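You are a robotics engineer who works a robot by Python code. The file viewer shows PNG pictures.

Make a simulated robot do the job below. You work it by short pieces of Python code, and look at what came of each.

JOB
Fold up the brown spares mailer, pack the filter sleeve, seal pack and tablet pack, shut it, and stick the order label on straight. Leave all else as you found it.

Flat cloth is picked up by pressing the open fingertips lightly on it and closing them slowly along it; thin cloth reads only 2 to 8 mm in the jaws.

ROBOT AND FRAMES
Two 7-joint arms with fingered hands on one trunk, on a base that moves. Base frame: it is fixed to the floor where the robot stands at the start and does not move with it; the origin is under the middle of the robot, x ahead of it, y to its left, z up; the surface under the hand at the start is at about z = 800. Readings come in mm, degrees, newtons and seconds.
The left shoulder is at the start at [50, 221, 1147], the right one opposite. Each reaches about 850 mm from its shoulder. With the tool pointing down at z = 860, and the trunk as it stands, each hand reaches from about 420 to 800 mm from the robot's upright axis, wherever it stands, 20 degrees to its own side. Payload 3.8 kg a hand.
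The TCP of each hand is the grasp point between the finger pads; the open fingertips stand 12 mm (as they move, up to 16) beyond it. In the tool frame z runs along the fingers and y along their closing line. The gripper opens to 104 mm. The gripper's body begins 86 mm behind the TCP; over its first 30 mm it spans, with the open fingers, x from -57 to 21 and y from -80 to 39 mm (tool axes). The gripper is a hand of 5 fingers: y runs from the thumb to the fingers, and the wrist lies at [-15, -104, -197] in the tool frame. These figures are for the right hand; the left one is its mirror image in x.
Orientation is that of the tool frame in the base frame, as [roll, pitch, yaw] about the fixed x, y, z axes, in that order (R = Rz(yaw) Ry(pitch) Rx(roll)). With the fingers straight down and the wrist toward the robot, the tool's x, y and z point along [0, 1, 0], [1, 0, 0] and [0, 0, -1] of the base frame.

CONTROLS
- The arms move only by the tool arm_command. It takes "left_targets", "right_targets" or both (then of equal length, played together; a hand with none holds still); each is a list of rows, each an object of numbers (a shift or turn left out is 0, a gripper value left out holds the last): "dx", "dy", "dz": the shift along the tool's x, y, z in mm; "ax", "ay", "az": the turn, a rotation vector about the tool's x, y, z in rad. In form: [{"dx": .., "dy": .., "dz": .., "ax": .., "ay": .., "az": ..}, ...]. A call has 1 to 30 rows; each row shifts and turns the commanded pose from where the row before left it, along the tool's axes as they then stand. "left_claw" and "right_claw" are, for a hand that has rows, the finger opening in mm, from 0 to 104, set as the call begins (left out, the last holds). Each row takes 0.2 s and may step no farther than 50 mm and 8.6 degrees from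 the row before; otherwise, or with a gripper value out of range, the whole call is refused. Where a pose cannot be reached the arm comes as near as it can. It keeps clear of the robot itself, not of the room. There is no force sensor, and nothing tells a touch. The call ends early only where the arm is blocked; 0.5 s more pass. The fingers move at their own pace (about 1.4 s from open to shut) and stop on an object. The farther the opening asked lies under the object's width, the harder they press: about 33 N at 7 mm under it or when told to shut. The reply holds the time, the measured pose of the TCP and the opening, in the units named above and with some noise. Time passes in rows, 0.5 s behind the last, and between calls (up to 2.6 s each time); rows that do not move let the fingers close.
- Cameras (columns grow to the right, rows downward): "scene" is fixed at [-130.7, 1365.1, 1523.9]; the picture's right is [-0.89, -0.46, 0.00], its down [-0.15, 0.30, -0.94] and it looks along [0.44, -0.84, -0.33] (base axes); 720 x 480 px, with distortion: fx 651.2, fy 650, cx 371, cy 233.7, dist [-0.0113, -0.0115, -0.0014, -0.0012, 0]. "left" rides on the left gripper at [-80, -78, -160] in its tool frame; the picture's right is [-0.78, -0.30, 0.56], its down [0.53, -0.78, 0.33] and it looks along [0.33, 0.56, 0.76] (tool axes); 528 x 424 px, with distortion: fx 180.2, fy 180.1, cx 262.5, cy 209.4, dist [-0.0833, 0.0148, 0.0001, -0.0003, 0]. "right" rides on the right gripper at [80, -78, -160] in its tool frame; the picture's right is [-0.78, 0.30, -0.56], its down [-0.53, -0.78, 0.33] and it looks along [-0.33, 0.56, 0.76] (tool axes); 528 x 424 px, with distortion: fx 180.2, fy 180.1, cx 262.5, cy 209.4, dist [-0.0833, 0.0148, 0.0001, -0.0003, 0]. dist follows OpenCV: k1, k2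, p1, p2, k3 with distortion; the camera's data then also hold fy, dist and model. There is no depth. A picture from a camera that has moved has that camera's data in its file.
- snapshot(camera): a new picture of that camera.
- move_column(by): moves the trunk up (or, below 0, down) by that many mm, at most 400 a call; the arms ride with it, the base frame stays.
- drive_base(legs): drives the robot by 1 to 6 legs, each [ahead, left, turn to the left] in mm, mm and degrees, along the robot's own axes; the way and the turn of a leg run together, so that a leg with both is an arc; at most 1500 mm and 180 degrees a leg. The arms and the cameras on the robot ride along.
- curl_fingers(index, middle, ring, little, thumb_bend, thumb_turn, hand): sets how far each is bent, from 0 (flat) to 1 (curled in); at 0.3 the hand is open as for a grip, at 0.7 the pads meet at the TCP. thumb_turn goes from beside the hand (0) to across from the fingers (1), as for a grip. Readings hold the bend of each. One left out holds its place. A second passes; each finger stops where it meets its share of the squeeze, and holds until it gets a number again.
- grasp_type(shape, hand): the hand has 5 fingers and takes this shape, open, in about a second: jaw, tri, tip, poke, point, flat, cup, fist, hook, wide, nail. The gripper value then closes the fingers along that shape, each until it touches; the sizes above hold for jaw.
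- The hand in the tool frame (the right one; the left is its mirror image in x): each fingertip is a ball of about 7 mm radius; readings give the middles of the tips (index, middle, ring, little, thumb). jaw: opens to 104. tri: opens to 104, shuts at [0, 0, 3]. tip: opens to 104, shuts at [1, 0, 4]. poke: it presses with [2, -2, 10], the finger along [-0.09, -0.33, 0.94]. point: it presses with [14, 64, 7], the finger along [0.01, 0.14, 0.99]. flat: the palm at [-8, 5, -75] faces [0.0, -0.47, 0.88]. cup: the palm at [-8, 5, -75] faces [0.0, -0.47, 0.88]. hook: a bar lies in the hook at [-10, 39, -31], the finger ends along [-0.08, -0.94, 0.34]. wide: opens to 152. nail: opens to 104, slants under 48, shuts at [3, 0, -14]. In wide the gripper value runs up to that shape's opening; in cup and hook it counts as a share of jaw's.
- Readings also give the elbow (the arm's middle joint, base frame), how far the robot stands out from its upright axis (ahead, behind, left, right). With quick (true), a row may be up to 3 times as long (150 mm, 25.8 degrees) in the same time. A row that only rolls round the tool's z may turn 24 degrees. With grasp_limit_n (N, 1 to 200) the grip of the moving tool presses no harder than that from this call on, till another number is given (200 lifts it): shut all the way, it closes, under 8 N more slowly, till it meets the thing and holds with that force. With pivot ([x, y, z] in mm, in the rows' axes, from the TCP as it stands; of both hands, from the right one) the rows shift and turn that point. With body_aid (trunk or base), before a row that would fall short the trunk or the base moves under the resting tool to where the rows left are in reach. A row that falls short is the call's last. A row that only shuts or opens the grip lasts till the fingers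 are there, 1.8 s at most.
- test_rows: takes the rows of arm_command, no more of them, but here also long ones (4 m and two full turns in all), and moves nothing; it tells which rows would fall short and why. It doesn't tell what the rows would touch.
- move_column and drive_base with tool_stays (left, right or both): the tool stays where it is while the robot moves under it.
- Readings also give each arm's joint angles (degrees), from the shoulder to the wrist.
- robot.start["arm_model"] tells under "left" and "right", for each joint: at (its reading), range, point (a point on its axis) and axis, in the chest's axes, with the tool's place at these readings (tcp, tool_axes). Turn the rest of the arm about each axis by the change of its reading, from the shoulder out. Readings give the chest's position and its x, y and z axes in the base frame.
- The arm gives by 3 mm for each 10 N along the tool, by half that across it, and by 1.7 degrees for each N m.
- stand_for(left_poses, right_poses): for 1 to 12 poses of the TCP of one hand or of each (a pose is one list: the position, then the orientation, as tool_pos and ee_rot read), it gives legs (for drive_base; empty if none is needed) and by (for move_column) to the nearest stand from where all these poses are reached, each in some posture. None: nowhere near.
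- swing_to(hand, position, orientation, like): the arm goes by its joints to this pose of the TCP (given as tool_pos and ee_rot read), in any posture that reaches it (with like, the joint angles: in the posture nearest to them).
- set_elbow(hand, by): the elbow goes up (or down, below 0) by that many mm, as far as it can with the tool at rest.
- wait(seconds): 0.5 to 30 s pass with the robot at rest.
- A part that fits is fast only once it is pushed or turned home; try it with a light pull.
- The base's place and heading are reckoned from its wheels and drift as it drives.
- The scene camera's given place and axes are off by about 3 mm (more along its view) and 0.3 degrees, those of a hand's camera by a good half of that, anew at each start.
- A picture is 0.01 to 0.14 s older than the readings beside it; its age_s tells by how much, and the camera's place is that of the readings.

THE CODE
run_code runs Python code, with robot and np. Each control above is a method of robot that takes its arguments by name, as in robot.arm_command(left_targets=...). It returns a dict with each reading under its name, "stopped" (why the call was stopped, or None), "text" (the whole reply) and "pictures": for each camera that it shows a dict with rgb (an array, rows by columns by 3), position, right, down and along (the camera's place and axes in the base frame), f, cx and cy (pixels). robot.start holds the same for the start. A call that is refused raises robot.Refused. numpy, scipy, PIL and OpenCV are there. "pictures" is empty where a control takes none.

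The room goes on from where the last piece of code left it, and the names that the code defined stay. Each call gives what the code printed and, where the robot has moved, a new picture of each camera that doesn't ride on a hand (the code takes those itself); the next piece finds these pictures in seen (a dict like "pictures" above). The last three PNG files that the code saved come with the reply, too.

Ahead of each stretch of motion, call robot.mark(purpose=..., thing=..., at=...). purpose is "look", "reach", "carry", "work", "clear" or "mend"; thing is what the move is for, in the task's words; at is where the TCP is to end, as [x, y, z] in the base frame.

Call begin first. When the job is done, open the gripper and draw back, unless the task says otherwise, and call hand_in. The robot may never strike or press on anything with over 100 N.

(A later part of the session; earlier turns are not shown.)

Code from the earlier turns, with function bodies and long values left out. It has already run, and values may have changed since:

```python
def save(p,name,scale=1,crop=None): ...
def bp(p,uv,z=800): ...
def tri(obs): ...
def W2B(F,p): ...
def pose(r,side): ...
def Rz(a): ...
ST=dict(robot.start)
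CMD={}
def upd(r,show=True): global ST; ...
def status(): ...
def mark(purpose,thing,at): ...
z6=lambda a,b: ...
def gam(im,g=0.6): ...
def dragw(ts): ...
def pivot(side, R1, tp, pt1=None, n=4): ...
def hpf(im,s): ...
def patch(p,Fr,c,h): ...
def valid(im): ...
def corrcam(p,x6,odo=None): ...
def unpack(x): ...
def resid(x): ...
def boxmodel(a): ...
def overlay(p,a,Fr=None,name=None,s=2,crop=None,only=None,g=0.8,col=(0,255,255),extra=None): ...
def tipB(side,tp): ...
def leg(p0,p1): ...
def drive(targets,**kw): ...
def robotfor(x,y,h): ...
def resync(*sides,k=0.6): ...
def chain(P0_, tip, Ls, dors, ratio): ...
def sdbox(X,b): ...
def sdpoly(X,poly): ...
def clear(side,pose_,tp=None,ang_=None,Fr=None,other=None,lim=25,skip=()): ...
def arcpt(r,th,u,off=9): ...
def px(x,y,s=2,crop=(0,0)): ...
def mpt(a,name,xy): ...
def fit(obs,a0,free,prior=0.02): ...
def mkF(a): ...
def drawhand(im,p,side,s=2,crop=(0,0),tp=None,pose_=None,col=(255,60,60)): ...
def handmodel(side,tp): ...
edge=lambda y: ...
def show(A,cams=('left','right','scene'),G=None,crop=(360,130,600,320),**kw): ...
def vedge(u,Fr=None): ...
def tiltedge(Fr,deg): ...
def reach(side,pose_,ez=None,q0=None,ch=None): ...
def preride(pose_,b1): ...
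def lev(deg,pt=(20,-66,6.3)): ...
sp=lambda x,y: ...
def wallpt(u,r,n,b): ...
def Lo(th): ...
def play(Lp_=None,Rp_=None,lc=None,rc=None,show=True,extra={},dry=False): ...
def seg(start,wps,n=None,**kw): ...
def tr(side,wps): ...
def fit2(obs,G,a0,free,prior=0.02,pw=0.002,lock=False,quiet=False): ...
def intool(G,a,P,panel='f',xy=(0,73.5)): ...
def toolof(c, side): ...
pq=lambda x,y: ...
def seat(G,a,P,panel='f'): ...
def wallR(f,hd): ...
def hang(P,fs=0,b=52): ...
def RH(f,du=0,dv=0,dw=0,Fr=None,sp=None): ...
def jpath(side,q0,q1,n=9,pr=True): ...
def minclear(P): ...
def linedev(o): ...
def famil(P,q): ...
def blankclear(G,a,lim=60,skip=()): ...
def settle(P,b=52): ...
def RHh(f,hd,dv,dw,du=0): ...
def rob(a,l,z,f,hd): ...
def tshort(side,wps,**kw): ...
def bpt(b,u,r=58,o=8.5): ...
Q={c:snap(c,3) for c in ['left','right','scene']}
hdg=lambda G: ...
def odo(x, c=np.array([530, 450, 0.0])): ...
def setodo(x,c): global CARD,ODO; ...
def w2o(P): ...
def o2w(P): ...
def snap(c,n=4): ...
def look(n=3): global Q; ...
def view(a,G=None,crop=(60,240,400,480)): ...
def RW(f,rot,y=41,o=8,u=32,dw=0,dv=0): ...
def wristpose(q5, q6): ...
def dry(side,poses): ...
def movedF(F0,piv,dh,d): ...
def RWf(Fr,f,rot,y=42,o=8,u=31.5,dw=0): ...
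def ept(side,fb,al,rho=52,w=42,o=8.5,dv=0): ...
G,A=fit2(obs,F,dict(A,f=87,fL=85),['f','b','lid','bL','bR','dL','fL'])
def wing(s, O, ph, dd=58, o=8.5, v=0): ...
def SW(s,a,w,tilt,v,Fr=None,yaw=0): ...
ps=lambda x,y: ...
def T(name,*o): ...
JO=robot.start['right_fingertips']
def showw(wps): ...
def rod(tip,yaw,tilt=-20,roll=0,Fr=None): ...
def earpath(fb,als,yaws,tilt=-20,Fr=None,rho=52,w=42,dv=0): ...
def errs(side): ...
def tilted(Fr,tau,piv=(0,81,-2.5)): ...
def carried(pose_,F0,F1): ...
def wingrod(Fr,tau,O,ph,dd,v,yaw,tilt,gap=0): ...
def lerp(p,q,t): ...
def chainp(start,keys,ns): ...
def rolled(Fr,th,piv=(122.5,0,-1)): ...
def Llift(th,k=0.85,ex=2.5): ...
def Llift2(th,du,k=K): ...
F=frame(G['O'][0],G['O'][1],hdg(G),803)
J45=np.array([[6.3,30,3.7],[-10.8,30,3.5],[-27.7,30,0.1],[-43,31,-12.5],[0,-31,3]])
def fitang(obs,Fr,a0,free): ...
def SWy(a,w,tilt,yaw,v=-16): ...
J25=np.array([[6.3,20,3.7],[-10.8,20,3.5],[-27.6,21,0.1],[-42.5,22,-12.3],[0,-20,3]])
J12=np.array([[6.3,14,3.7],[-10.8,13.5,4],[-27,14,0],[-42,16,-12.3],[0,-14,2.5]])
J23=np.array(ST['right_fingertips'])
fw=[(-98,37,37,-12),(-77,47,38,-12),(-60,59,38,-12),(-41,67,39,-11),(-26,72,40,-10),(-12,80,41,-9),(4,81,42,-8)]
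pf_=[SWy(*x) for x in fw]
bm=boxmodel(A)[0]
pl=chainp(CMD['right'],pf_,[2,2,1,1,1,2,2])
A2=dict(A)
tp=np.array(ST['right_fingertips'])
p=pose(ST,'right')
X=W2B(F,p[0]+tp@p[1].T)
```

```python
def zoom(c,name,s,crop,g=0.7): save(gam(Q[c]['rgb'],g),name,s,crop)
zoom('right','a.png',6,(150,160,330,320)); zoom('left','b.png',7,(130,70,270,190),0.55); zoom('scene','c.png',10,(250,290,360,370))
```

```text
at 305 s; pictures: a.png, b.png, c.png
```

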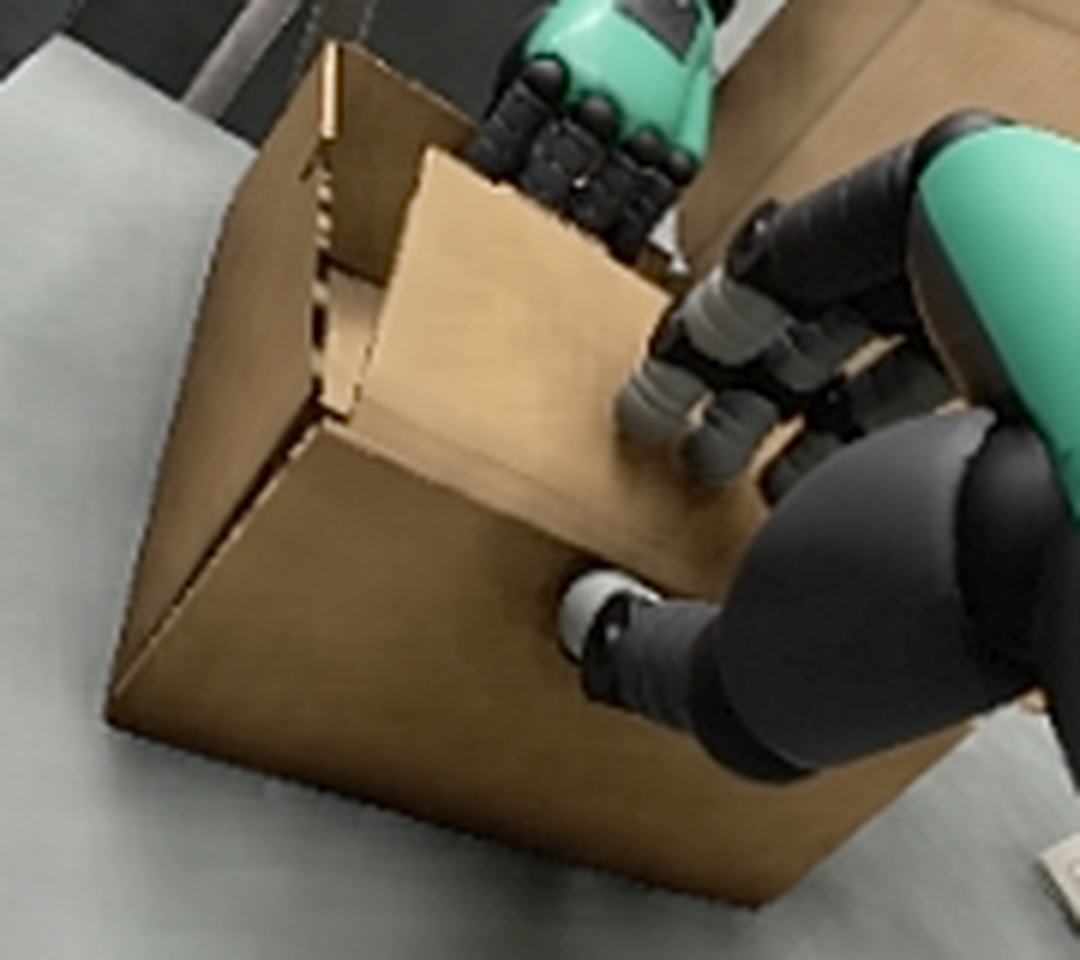

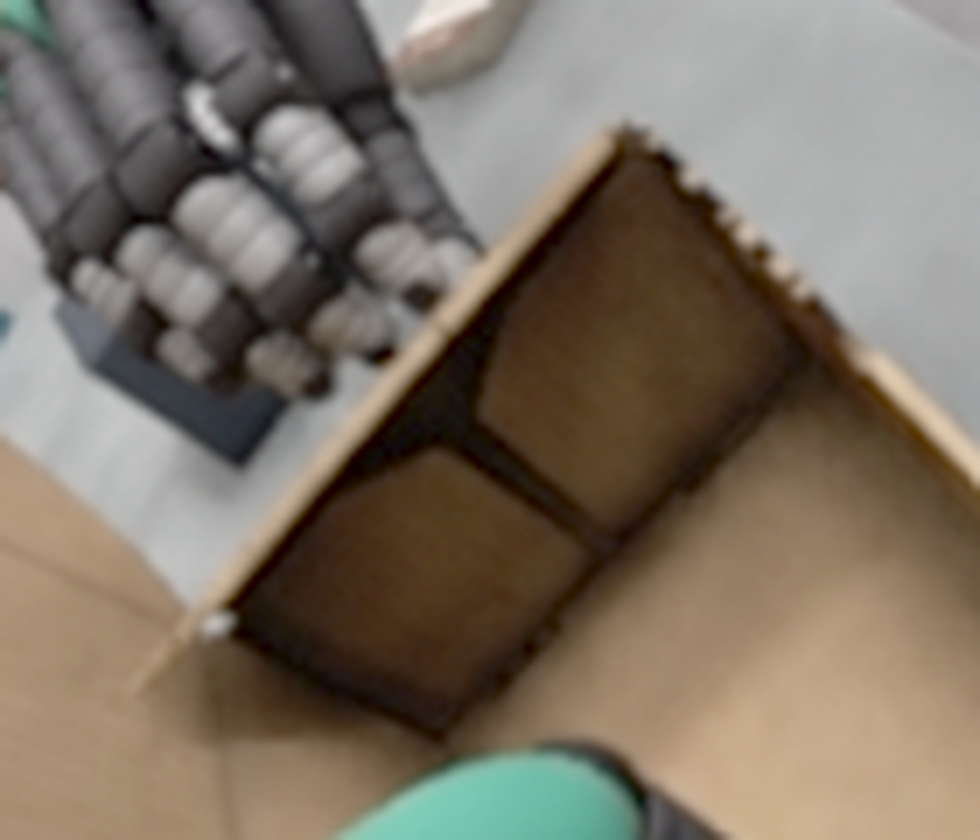

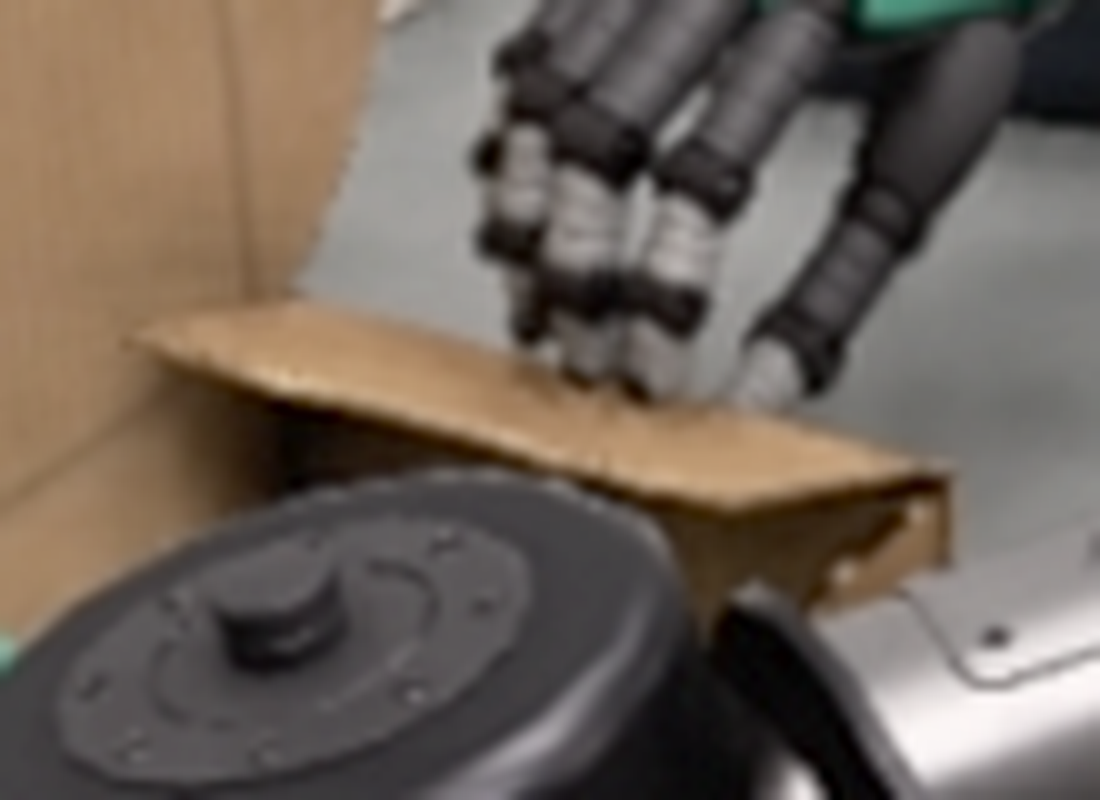

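```python
r=robot.snapshot(camera='right'); print(r['text'][:1500])
bm,fr=boxmodel(A2)[:2]
print(type(fr), list(fr.keys()) if hasattr(fr,'keys') else None)
print({k:np.round(bm[k],1).tolist() for k in ['sR','rR','iR']})
P1=tri([Q['right'],Q['scene']],[(222,184.7),(323,341.2)]) if True else None
print(P1)
```

```text
taken
<class 'dict'> ['f', 'fL', 'fR', 'b', 'bL', 'bR', 'lid', 't', 'dL', 'dR', 'sL', 'rL', 'iL', 'sR', 'rR', 'iR']
{'sR': [[121.5, -78.5, 0.0], [121.5, 78.5, 0.0], [121.5, 78.5, 73.5], [121.5, -78.5, 73.5]], 'rR': [[121.5, -76.0, 73.5], [121.5, 76.0, 73.5], [117.2, 76.0, 79.0], [117.2, -76.0, 79.0]], 'iR': [[117.2, -75.5, 79.0], [117.2, 75.5, 79.0], [48.3, 73.0, 96.2], [48.3, 55.0, 96.2], [45.9, 55.0, 96.8], [45.9, 27.0, 96.8], [48.3, 27.0, 96.2], [48.3, -27.0, 96.2], [45.9, -27.0, 96.8], [45.9, -55.0, 96.8], [48.3, -55.0, 96.2], [48.3, -73.0, 96.2]]}
Traceback (most recent call last):
  File "code221", line 6, in <module>
    P1=tri([Q['right'],Q['scene']],[(222,184.7),(323,341.2)]) if True else None
       ~~~^^^^^^^^^^^^^^^^^^^^^^^^^^^^^^^^^^^^^^^^^^^^^^^^^^^
TypeError: tri() takes 1 positional argument but 2 were given
at 305 s; pictures: none, as the robot has not moved
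```

```python
for nm,o in dict(free_front=[(Q['right'],(222,184.7)),(Q['scene'],(323,341.2))],free_back=[(Q['left'],(130+135/7,70+690/7)),(Q['scene'],(263.5,324.5))],top_front=[(Q['right'],(204.2,230)),(Q['scene'],(345.2,337)),(Q['left'],(130+622/7,70+130/7))]).items():
    t=tri(o); 
    P=t[0] if isinstance(t,tuple) else t
    print(nm,W2B(F,P),t[1:] if isinstance(t,tuple) else '')
for nm,uv in dict(bot_front=(168,278.7),bot_back=(277.5,310.8)).items():
    print(nm,W2B(F,bp(Q['right'],uv,801)))
print(r.keys())
```

```text
free_front [ 57.1 -70.1  98.3] ([array([-0.8,  0.1]), array([-0.3, -0.4])],)
free_back [64.6 79.7 93.3] ([array([ 0.7, -0.2]), array([-0.4, -0.3])],)
top_front [130.2 -75.7  71.2] ([array([-0.4,  1.1]), array([-0.7,  0.7]), array([-0.6, -1.7])],)
bot_front [[121.2 -74.7  -2. ]]
bot_back [[119.7  86.6  -2. ]]
dict_keys(['stopped', 'text', 'taken', 'pictures'])
at 305 s; pictures: none, as the robot has not moved
```

```python
print(J45, J25, J23, J12, JO)
def jaw(op):
    xs=[12,25,45,104]; Js=[J12,J25,J45,JO]
    return np.array([[np.interp(op,xs,[np.array(J)[i][k] for J in Js]) for k in range(3)] for i in range(5)])
def showtips(p,tp,Fr=None):
    X=W2B(Fr or F,p[0]+np.array(tp)@p[1].T); return [(round(121.5-u,1),round(w,1)) for u,v,w in X]
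for op,x in [(25,(4,81,42,-8)),(45,(13,83,38,-7)),(45,(16.5,77,28,-5)),(45,(19,68,16,-3)),(45,(19,58,5,-1)),(33,(13,38,3,0)),(12,(4.5,29,3,0))]:
    p=SWy(*x); print(op,x,[(float(a),float(b)) for a,b in showtips(p,jaw(op))],clear('right',p,jaw(op),lim=30,other=(pose(ST,'left'),None)))
```

```text
[[  6.3  30.    3.7]
 [-10.8  30.    3.5]
 [-27.7  30.    0.1]
 [-43.   31.  -12.5]
 [  0.  -31.    3. ]] [[  6.3  20.    3.7]
 [-10.8  20.    3.5]
 [-27.6  21.    0.1]
 [-42.5  22.  -12.3]
 [  0.  -20.    3. ]] [[  5.4  20.8   3.9]
 [-10.8  19.2   4.6]
 [-26.4  19.7  -0.2]
 [-42.2  21.9 -12. ]
 [  0.6 -20.9   2.1]] [[  6.3  14.    3.7]
 [-10.8  13.5   4. ]
 [-27.   14.    0. ]
 [-42.   16.  -12.3]
 [  0.  -14.    2.5]] [[6.2, 57.7, 2.4], [-11.6, 59.0, 3.7], [-28.2, 59.0, -0.5], [-43.2, 56.0, -18.4], [-0.1, -58.6, 2.4]]
25 (4, 81, 42, -8) [(22.0, 91.6), (19.5, 91.8), (15.7, 95.0), (6.1, 104.9), (-8.7, 65.4)] 
45 (13, 83, 38, -7) [(39.5, 98.6), (37.3, 98.7), (33.1, 101.4), (24.4, 111.9), (-9.4, 61.6)] 
45 (16.5, 77, 28, -5) [(45.2, 87.8), (43.6, 88.0), (40.5, 91.0), (34.2, 102.6), (-9.4, 59.8)] 
45 (19, 68, 16, -3) [(49.1, 72.7), (48.2, 72.9), (46.4, 76.2), (43.1, 88.6), (-9.9, 56.6)] 
45 (19, 58, 5, -1) [(49.3, 56.9), (49.0, 57.1), (48.4, 60.5), (48.0, 73.2), (-11.6, 52.3)] 
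33 (13, 38, 3, 0) [(37.2, 35.6), (37.2, 35.8), (37.6, 39.2), (37.9, 51.7), (-11.2, 33.7)] table:thumb 29
12 (4.5, 29, 3, 0) [(18.7, 26.0), (18.2, 25.7), (18.5, 29.7), (19.8, 42.1), (-9.3, 25.8)] table:thumb 21,middle 21,index 22
at 305 s; pictures: none, as the robot has not moved
```

```python
r=robot.wait(seconds=0.5); upd(r,False); status(); print(ST['right_fingertips'])
```

```text
left box [-121.2   -6.8   29.5] err [-1.5  0.7  4.8] aerr [ 0.2 -0.  -0.2] w 7.3 elbow [244.1, 812.3, 1082.9] q [ 81.  46. -84.  83. 114. -74. -78.]
right box [121.8 -17.3  80.1] err [ 4.3 -1.3 -0.9] aerr [-0.1 -0.2 -0.1] w 24.7 elbow [267.2, -77.2, 1004.1] q [ 28.  61. -40. 113. 135. -34. -82.]
[[5.4, 20.8, 3.9], [-10.7, 19.8, 3.5], [-26.4, 19.7, -0.2], [-42.2, 21.9, -12.0], [-0.1, -21.4, 3.0]]
at 306 s; pictures: scene
```

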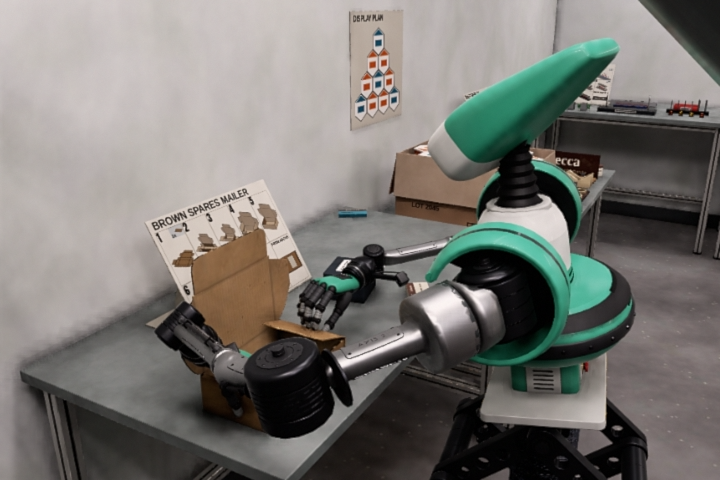

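```python
keys=[SWy(*x) for x in [(12.5,83,38,-7),(16,77,28,-5),(18.5,68,16,-3),(19,58,5,-1)]]
pl=chainp(CMD['right'],keys,[2,2,2,2])
dry('right',pl)
mark('work','right inner wall of the mailer',keys[-1][0])
play(None,pl,rc=45)
look(3); A2.update(sR=87,rR=124); view(A2)
print([(float(a),float(b)) for a,b in showtips(pose(ST,'right'),ST['right_fingertips'])])
```

```text
left box [-121.5   -6.7   29.6] err [-1.8  0.8  4.9] aerr [ 0.2 -0.  -0.2] w 6.7 elbow [244.1, 812.3, 1082.9] q [ 81.  46. -84.  83. 114. -74. -78.]
right box [104.5 -16.9  58.9] err [ 2.  -0.9  0.9] aerr [-0.2 -0.3 -0.3] w 32.9 elbow [361.3, -22.7, 1037.5] q [ 64.  52. -66. 111.  90. -56. -31.]
[(39.3, 57.0), (41.2, 57.5), (36.0, 60.6), (35.8, 73.1), (-5.6, 54.1)]
at 308 s; pictures: scene, a.png, b.png, c.png
```

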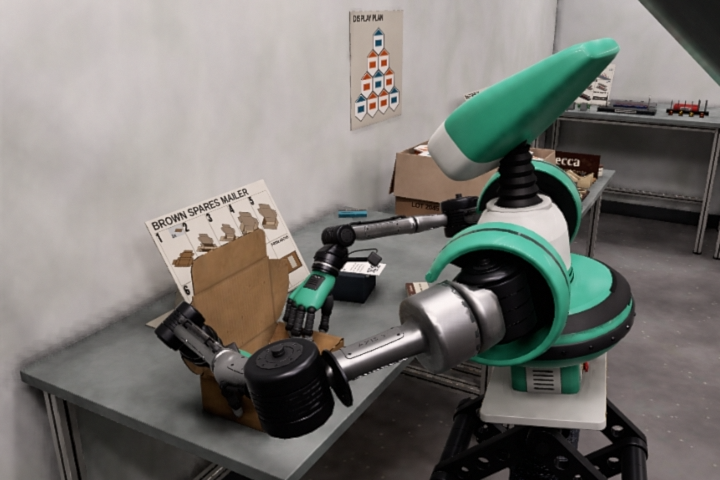

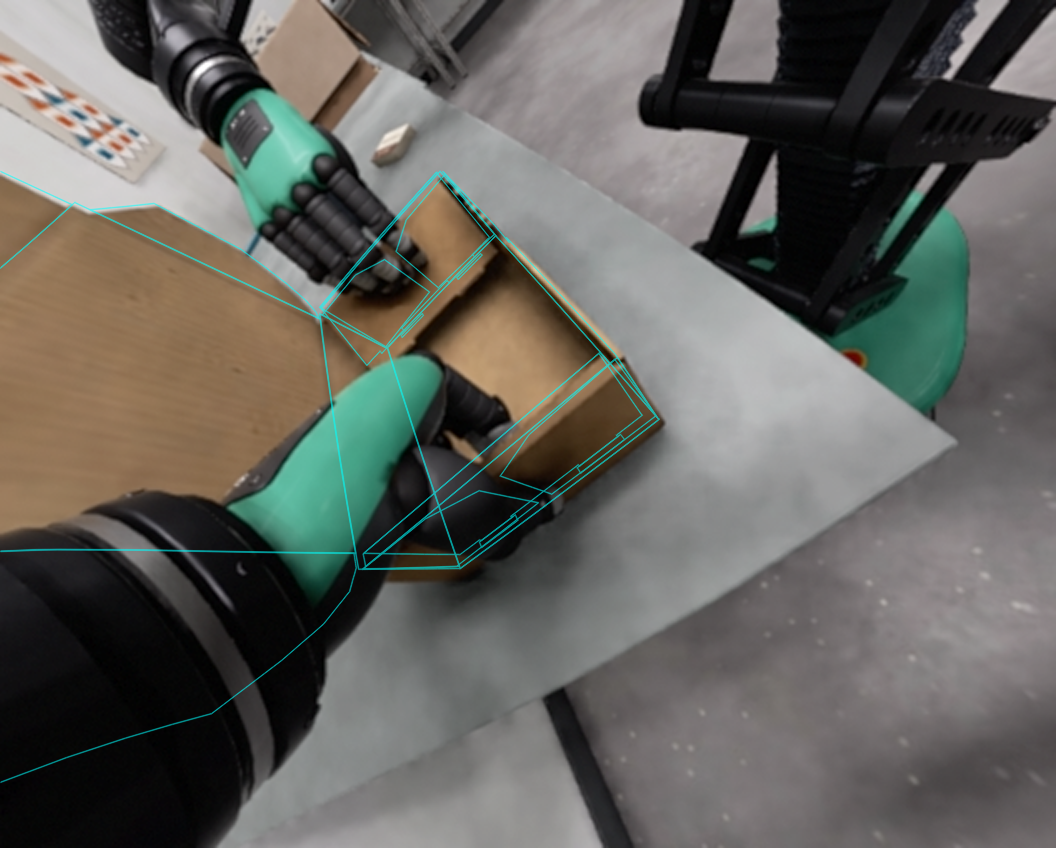

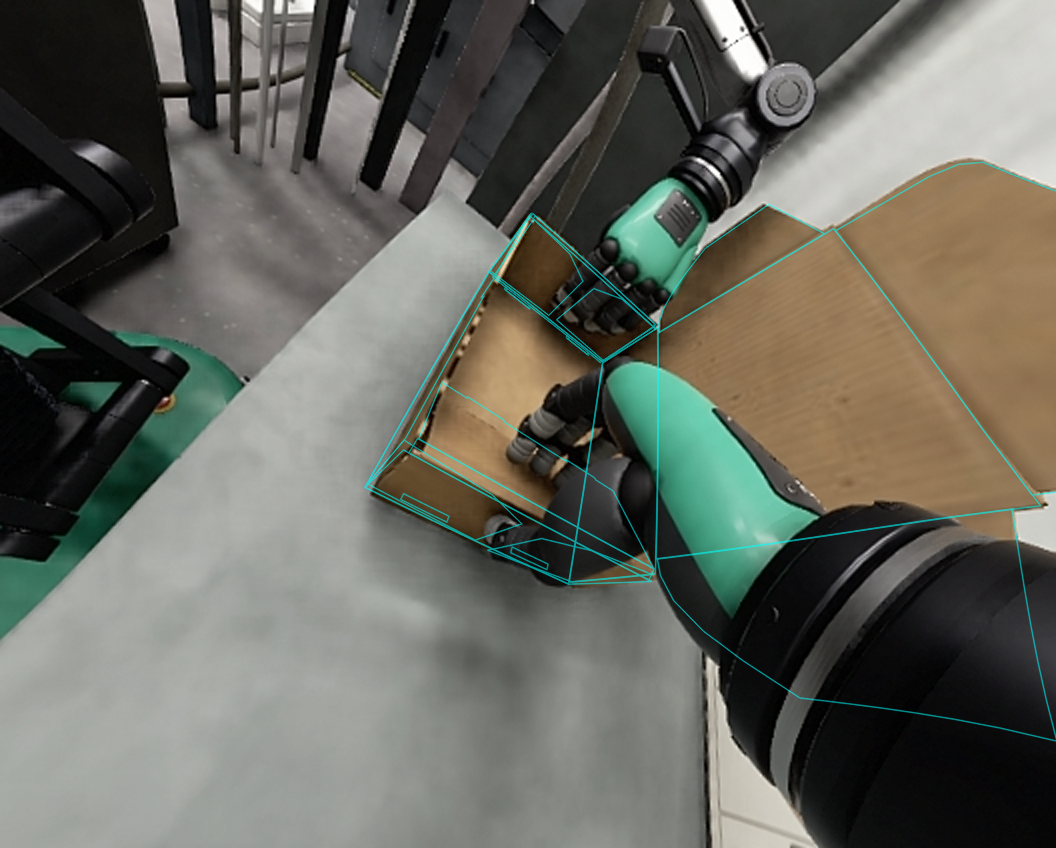

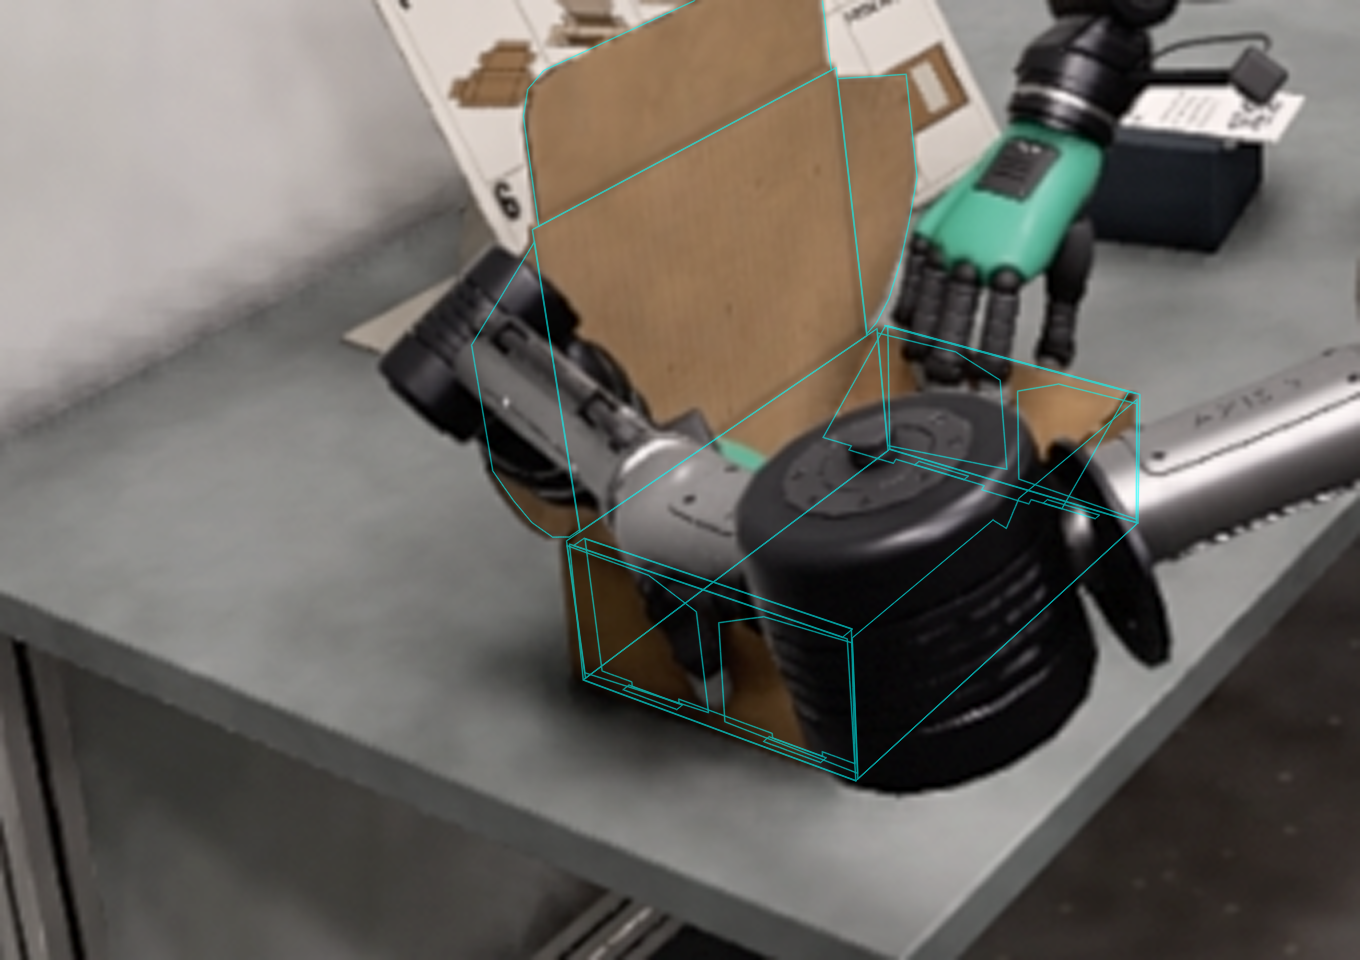

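```python
zoom('right','a.png',6,(165,150,345,310)); zoom('left','b.png',7,(140,70,280,200),0.6)
```

```text
at 308 s; pictures: a.png, b.png
```

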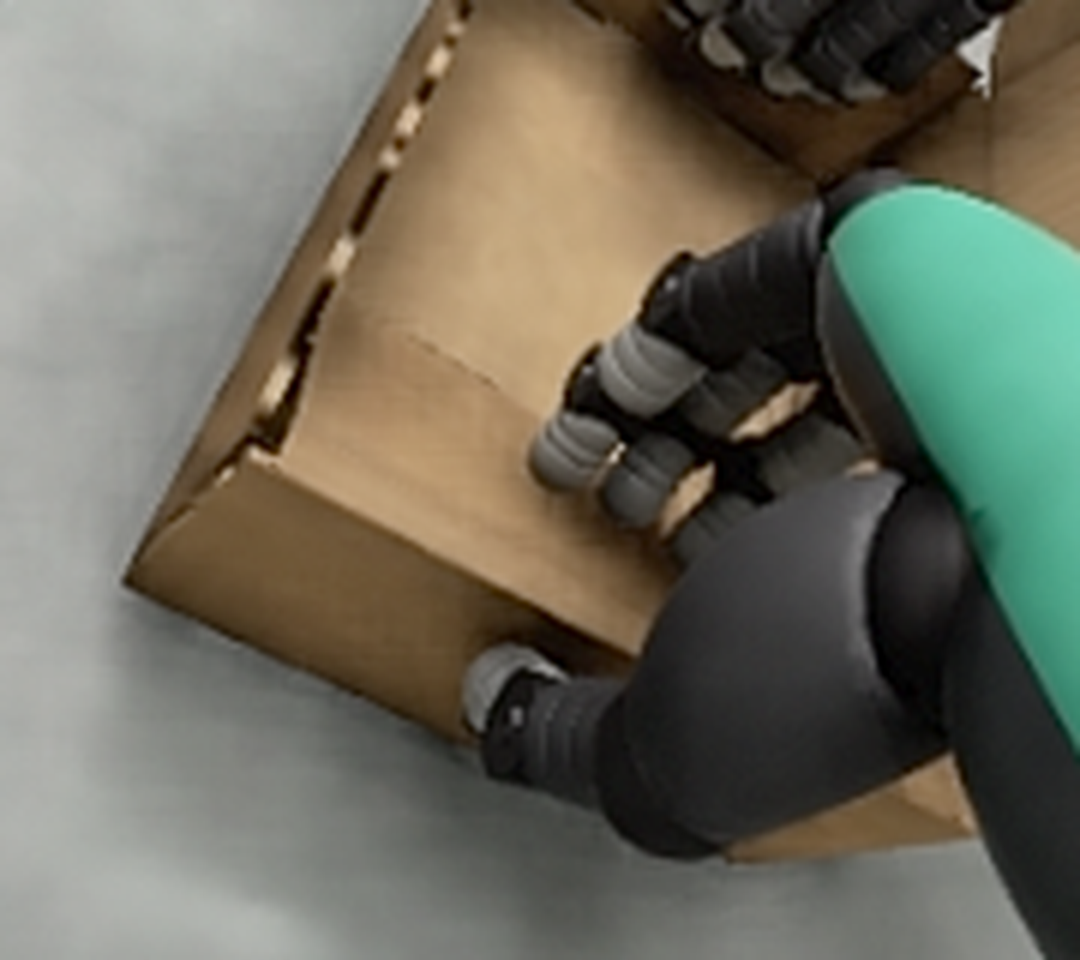

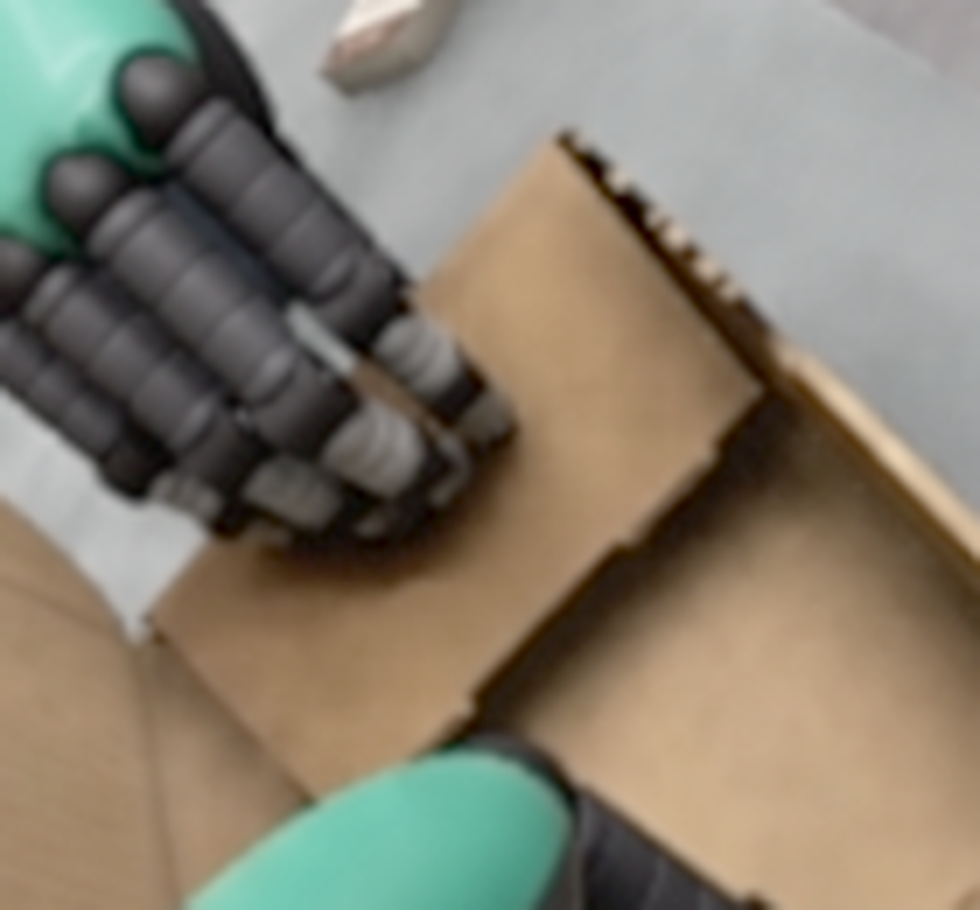

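```python
keys=[SWy(14,38,3,0)]
pl=chainp(CMD['right'],keys,[3])
mark('work','right inner wall of the mailer',SWy(4.5,29,3,0)[0])
play(None,pl)
print([(float(a),float(b)) for a,b in showtips(pose(ST,'right'),ST['right_fingertips'])])
e=errs('right'); print(e)
if e[0]<7:
    pl=chainp(CMD['right'],[SWy(4.5,29,3,0),SWy(4.5,29,3,0)],[3,4])
    play(None,pl,rc=0,extra=dict(grasp_limit_n=200))
    print([(float(a),float(b)) for a,b in showtips(pose(ST,'right'),ST['right_fingertips'])])
look(3); A2.update(sR=90,rR=180); view(A2)
```

```text
left box [-121.5   -6.8   29.5] err [-1.8  0.7  4.8] aerr [ 0.2 -0.  -0.2] w 6.9 elbow [244.1, 812.3, 1082.9] q [ 81.  46. -84.  83. 114. -74. -78.]
right box [109.9 -16.7  39.3] err [ 2.4 -0.7  1.3] aerr [-0.2 -0.1 -0.2] w 46.0 elbow [362.8, -22.8, 1037.2] q [ 64.  51. -68. 109.  89. -56. -33.]
[(42.7, 36.2), (44.3, 37.6), (44.6, 41.1), (42.4, 52.7), (-18.7, 34.3)]
(np.float64(2.8132345516984847), np.float64(0.28077565489304684))
left box [-121.4   -6.8   29.5] err [-1.7  0.7  4.8] aerr [ 0.2 -0.  -0.2] w 6.8 elbow [244.1, 812.3, 1082.9] q [ 81.  46. -84.  83. 114. -74. -78.]
right box [119.1 -15.7  29.6] err [2.1 0.3 0.6] aerr [-0.  -0.1 -0.2] w 35.6 elbow [355.5, -27.8, 1038.7] q [ 63.  53. -68. 109.  90. -55. -35.]
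[(35.4, 27.5), (35.0, 27.1), (34.0, 29.8), (29.5, 43.2), (-12.1, 25.7)]
at 311 s; pictures: scene, a.png, b.png, c.png
```

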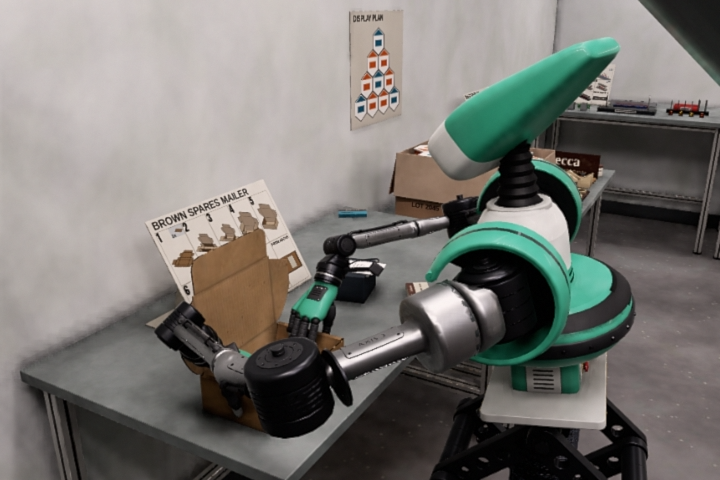

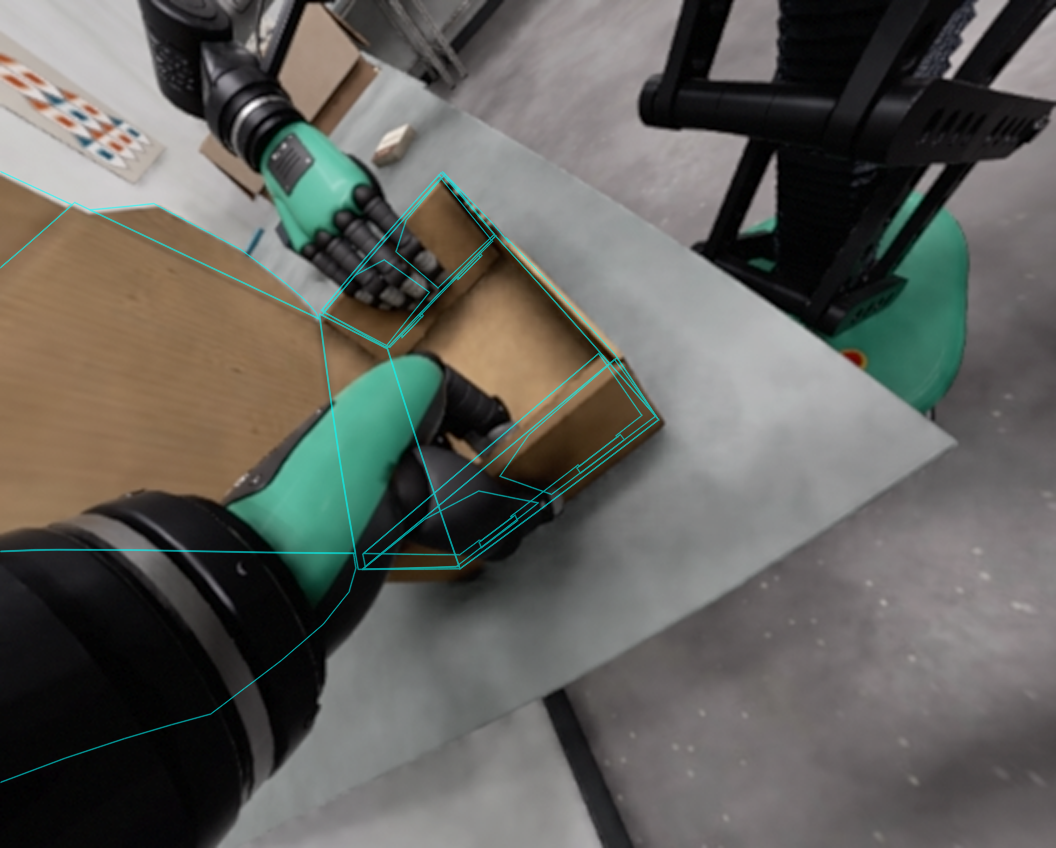

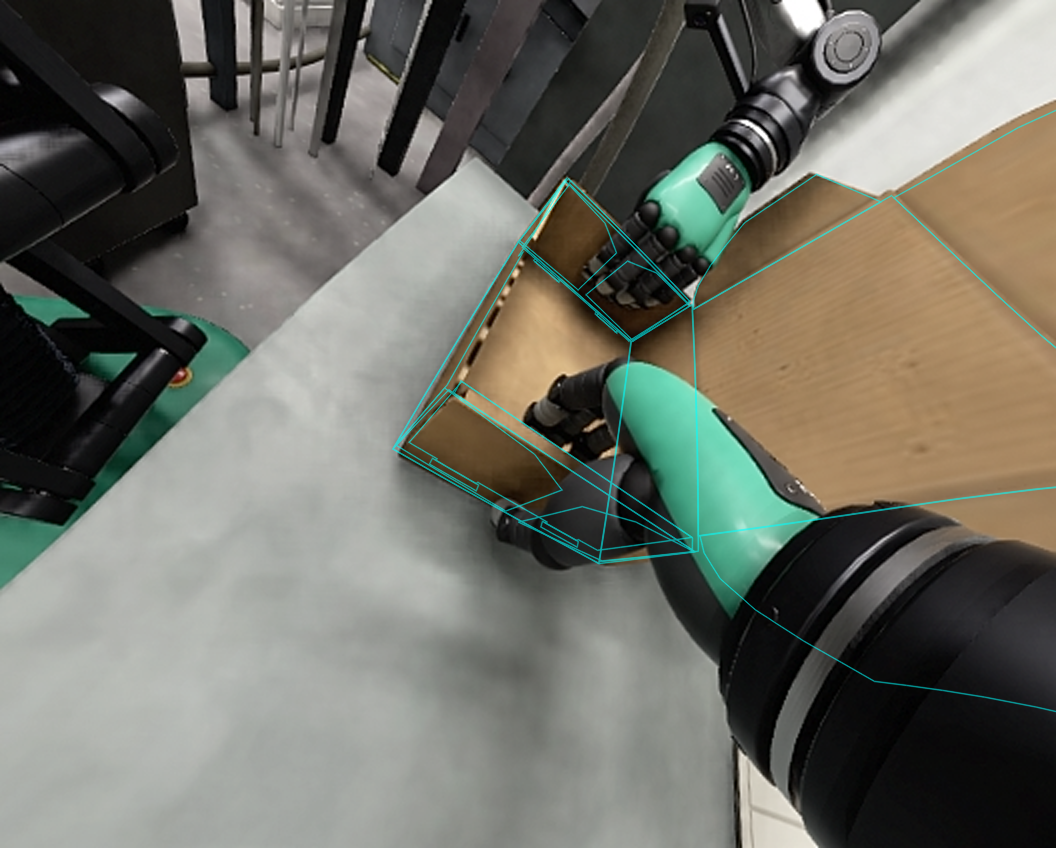

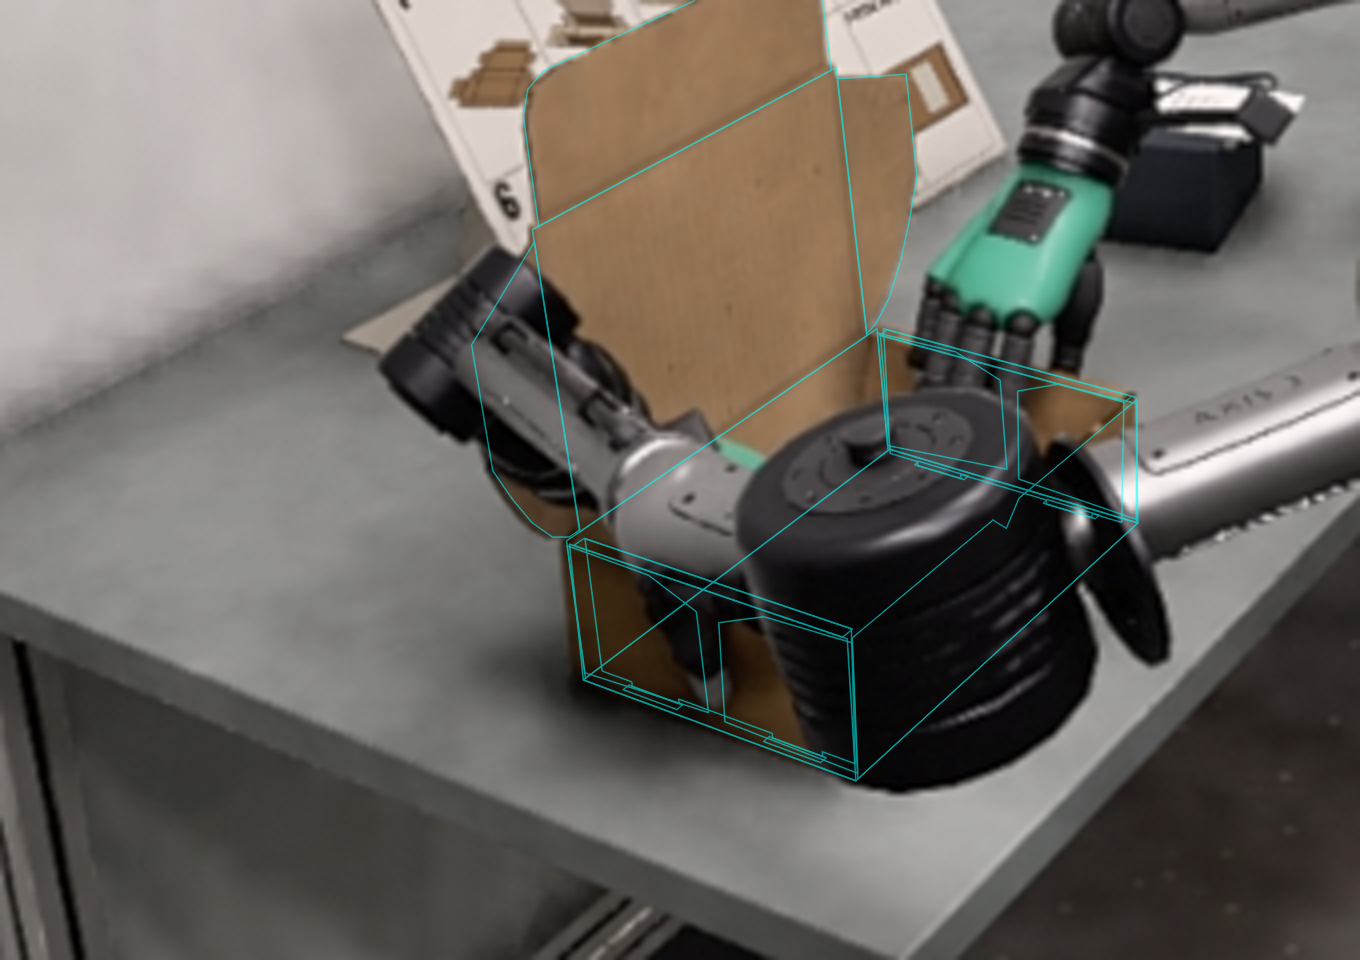

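```python
r=robot.wait(seconds=1.5); upd(r,False); status(); print([(float(a),float(b)) for a,b in showtips(pose(ST,'right'),ST['right_fingertips'])])
print(r['text'])
look(3); zoom('right','a.png',6,(180,150,360,310)); zoom('left','b.png',7,(140,70,280,200),0.6)
```

```text
left box [-120.6   -7.7   30. ] err [-0.9 -0.2  5.3] aerr [ 0.2  0.1 -0.3] w 6.8 elbow [244.1, 816.0, 1081.9] q [ 81.  46. -84.  83. 114. -74. -78.]
right box [122.4 -14.8  28.3] err [ 5.4  1.2 -0.7] aerr [-0.2 -0.2 -0.1] w 23.4 elbow [355.0, -28.2, 1038.9] q [ 62.  53. -68. 109.  90. -55. -35.]
[(22.9, 26.4), (24.1, 26.4), (24.0, 29.2), (24.7, 41.3), (-4.1, 26.8)]
t: 313.2
left_tool_pos: [515.7, 605.3, 833.0]
left_ee_rot: [-177.8, 1.3, -6.7]
left_width: 6.8
left_shape: jaw
left_bend: [0.71, 0.72, 0.71, 0.71, 0.67, 1.0]
left_fingertips: [[-4.4, 6.1, 0.9], [9.3, 4.5, 0.3], [25.9, 4.2, -0.8], [41.7, 6.8, -13.6], [-3.8, -12.0, 2.8]]
left_joint angles: [81.0, 46.5, -83.8, 82.7, 113.7, -73.8, -77.9]
left_elbow: [244.1, 816.0, 1081.9]
right_tool_pos: [512.7, 362.2, 831.3]
right_ee_rot: [177.2, -0.2, -179.1]
right_width: 23.4
right_shape: jaw
right_bend: [0.58, 0.57, 0.57, 0.57, 0.74, 1.0]
right_fingertips: [[6.6, 23.7, 3.1], [-10.4, 24.9, 3.1], [-27.5, 25.0, 0.2], [-41.9, 26.3, -11.9], [1.3, -3.2, 1.3]]
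right_joint angles: [62.5, 52.9, -68.3, 108.8, 89.9, -55.2, -35.3]
right_elbow: [355.0, -28.2, 1038.9]
trunk travel left (down, up): [-223.0, 234.0]
robot x, y, heading: [60.1, 359.8, 10.3]
stands out: [597.0, 342.0, 481.0, 513.0]
chest position: [69.9, 362.5, 1151.2]
chest axes: [[0.9732, 0.1813, -0.1418], [-0.183, 0.9831, 0.0008], [0.1395, 0.0252, 0.9899]]
at 314 s; pictures: scene, a.png, b.png
```

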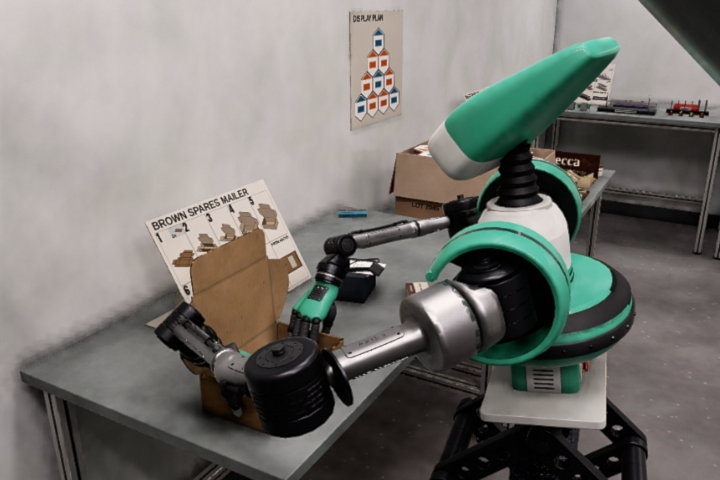

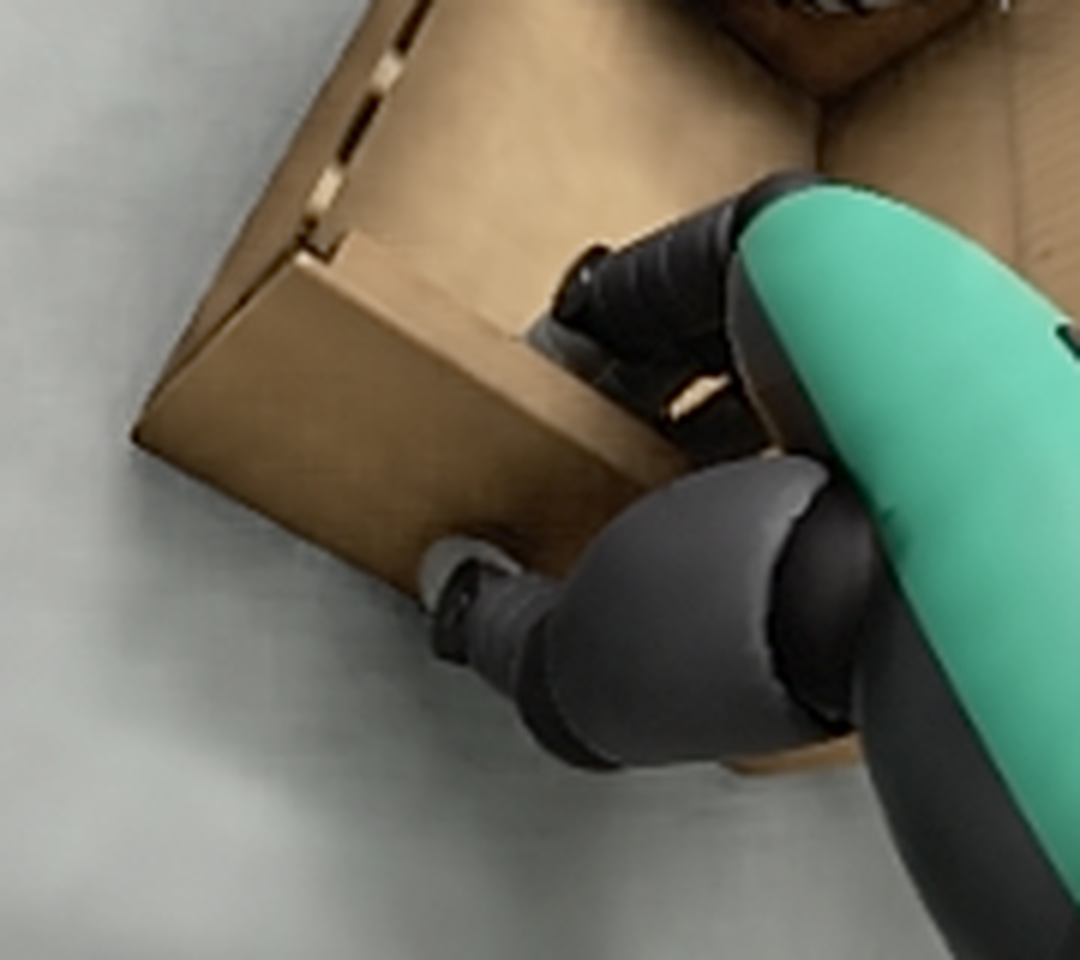

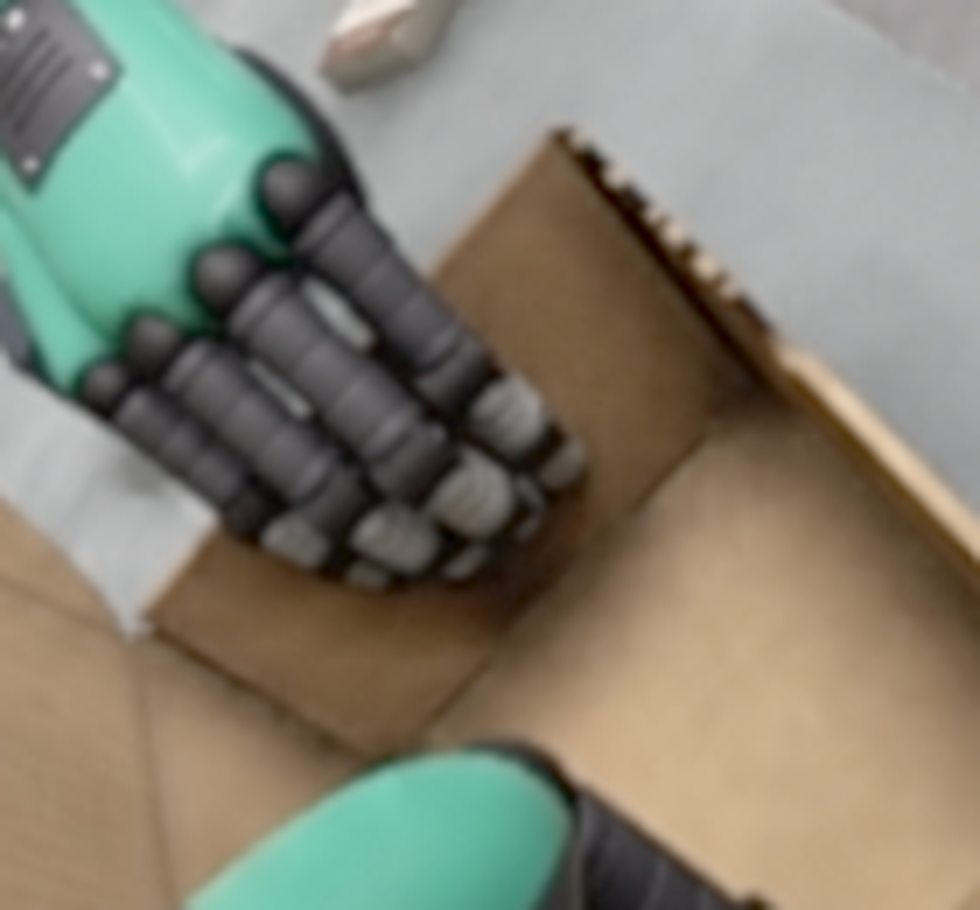

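```python
tg=SWy(-2.5,29,3,0)
pl=chainp(CMD['right'],[tg,tg],[3,4])
mark('work','right inner wall of the mailer',tg[0])
play(None,pl)
print([(float(a),float(b)) for a,b in showtips(pose(ST,'right'),ST['right_fingertips'])], ST['right_bend'])
look(3); zoom('right','a.png',6,(180,150,360,310)); zoom('left','b.png',7,(140,70,280,200),0.6)
```

```text
left box [-122.3   -6.4   29.7] err [-2.6  1.1  5. ] aerr [ 0.2  0.1 -0.3] w 6.8 elbow [244.1, 816.0, 1081.9] q [ 81.  46. -84.  83. 114. -74. -78.]
right box [125.9 -17.5  28.8] err [ 1.9 -1.5 -0.2] aerr [-0.2 -0.1  0. ] w 15.2 elbow [350.5, -33.3, 1040.9] q [ 62.  54. -68. 109.  90. -55. -36.]
[(16.2, 26.9), (17.0, 27.7), (18.1, 30.4), (17.8, 41.9), (-1.3, 29.4)] [0.61, 0.6, 0.6, 0.6, 0.74, 1.0]
at 315 s; pictures: scene, a.png, b.png
```

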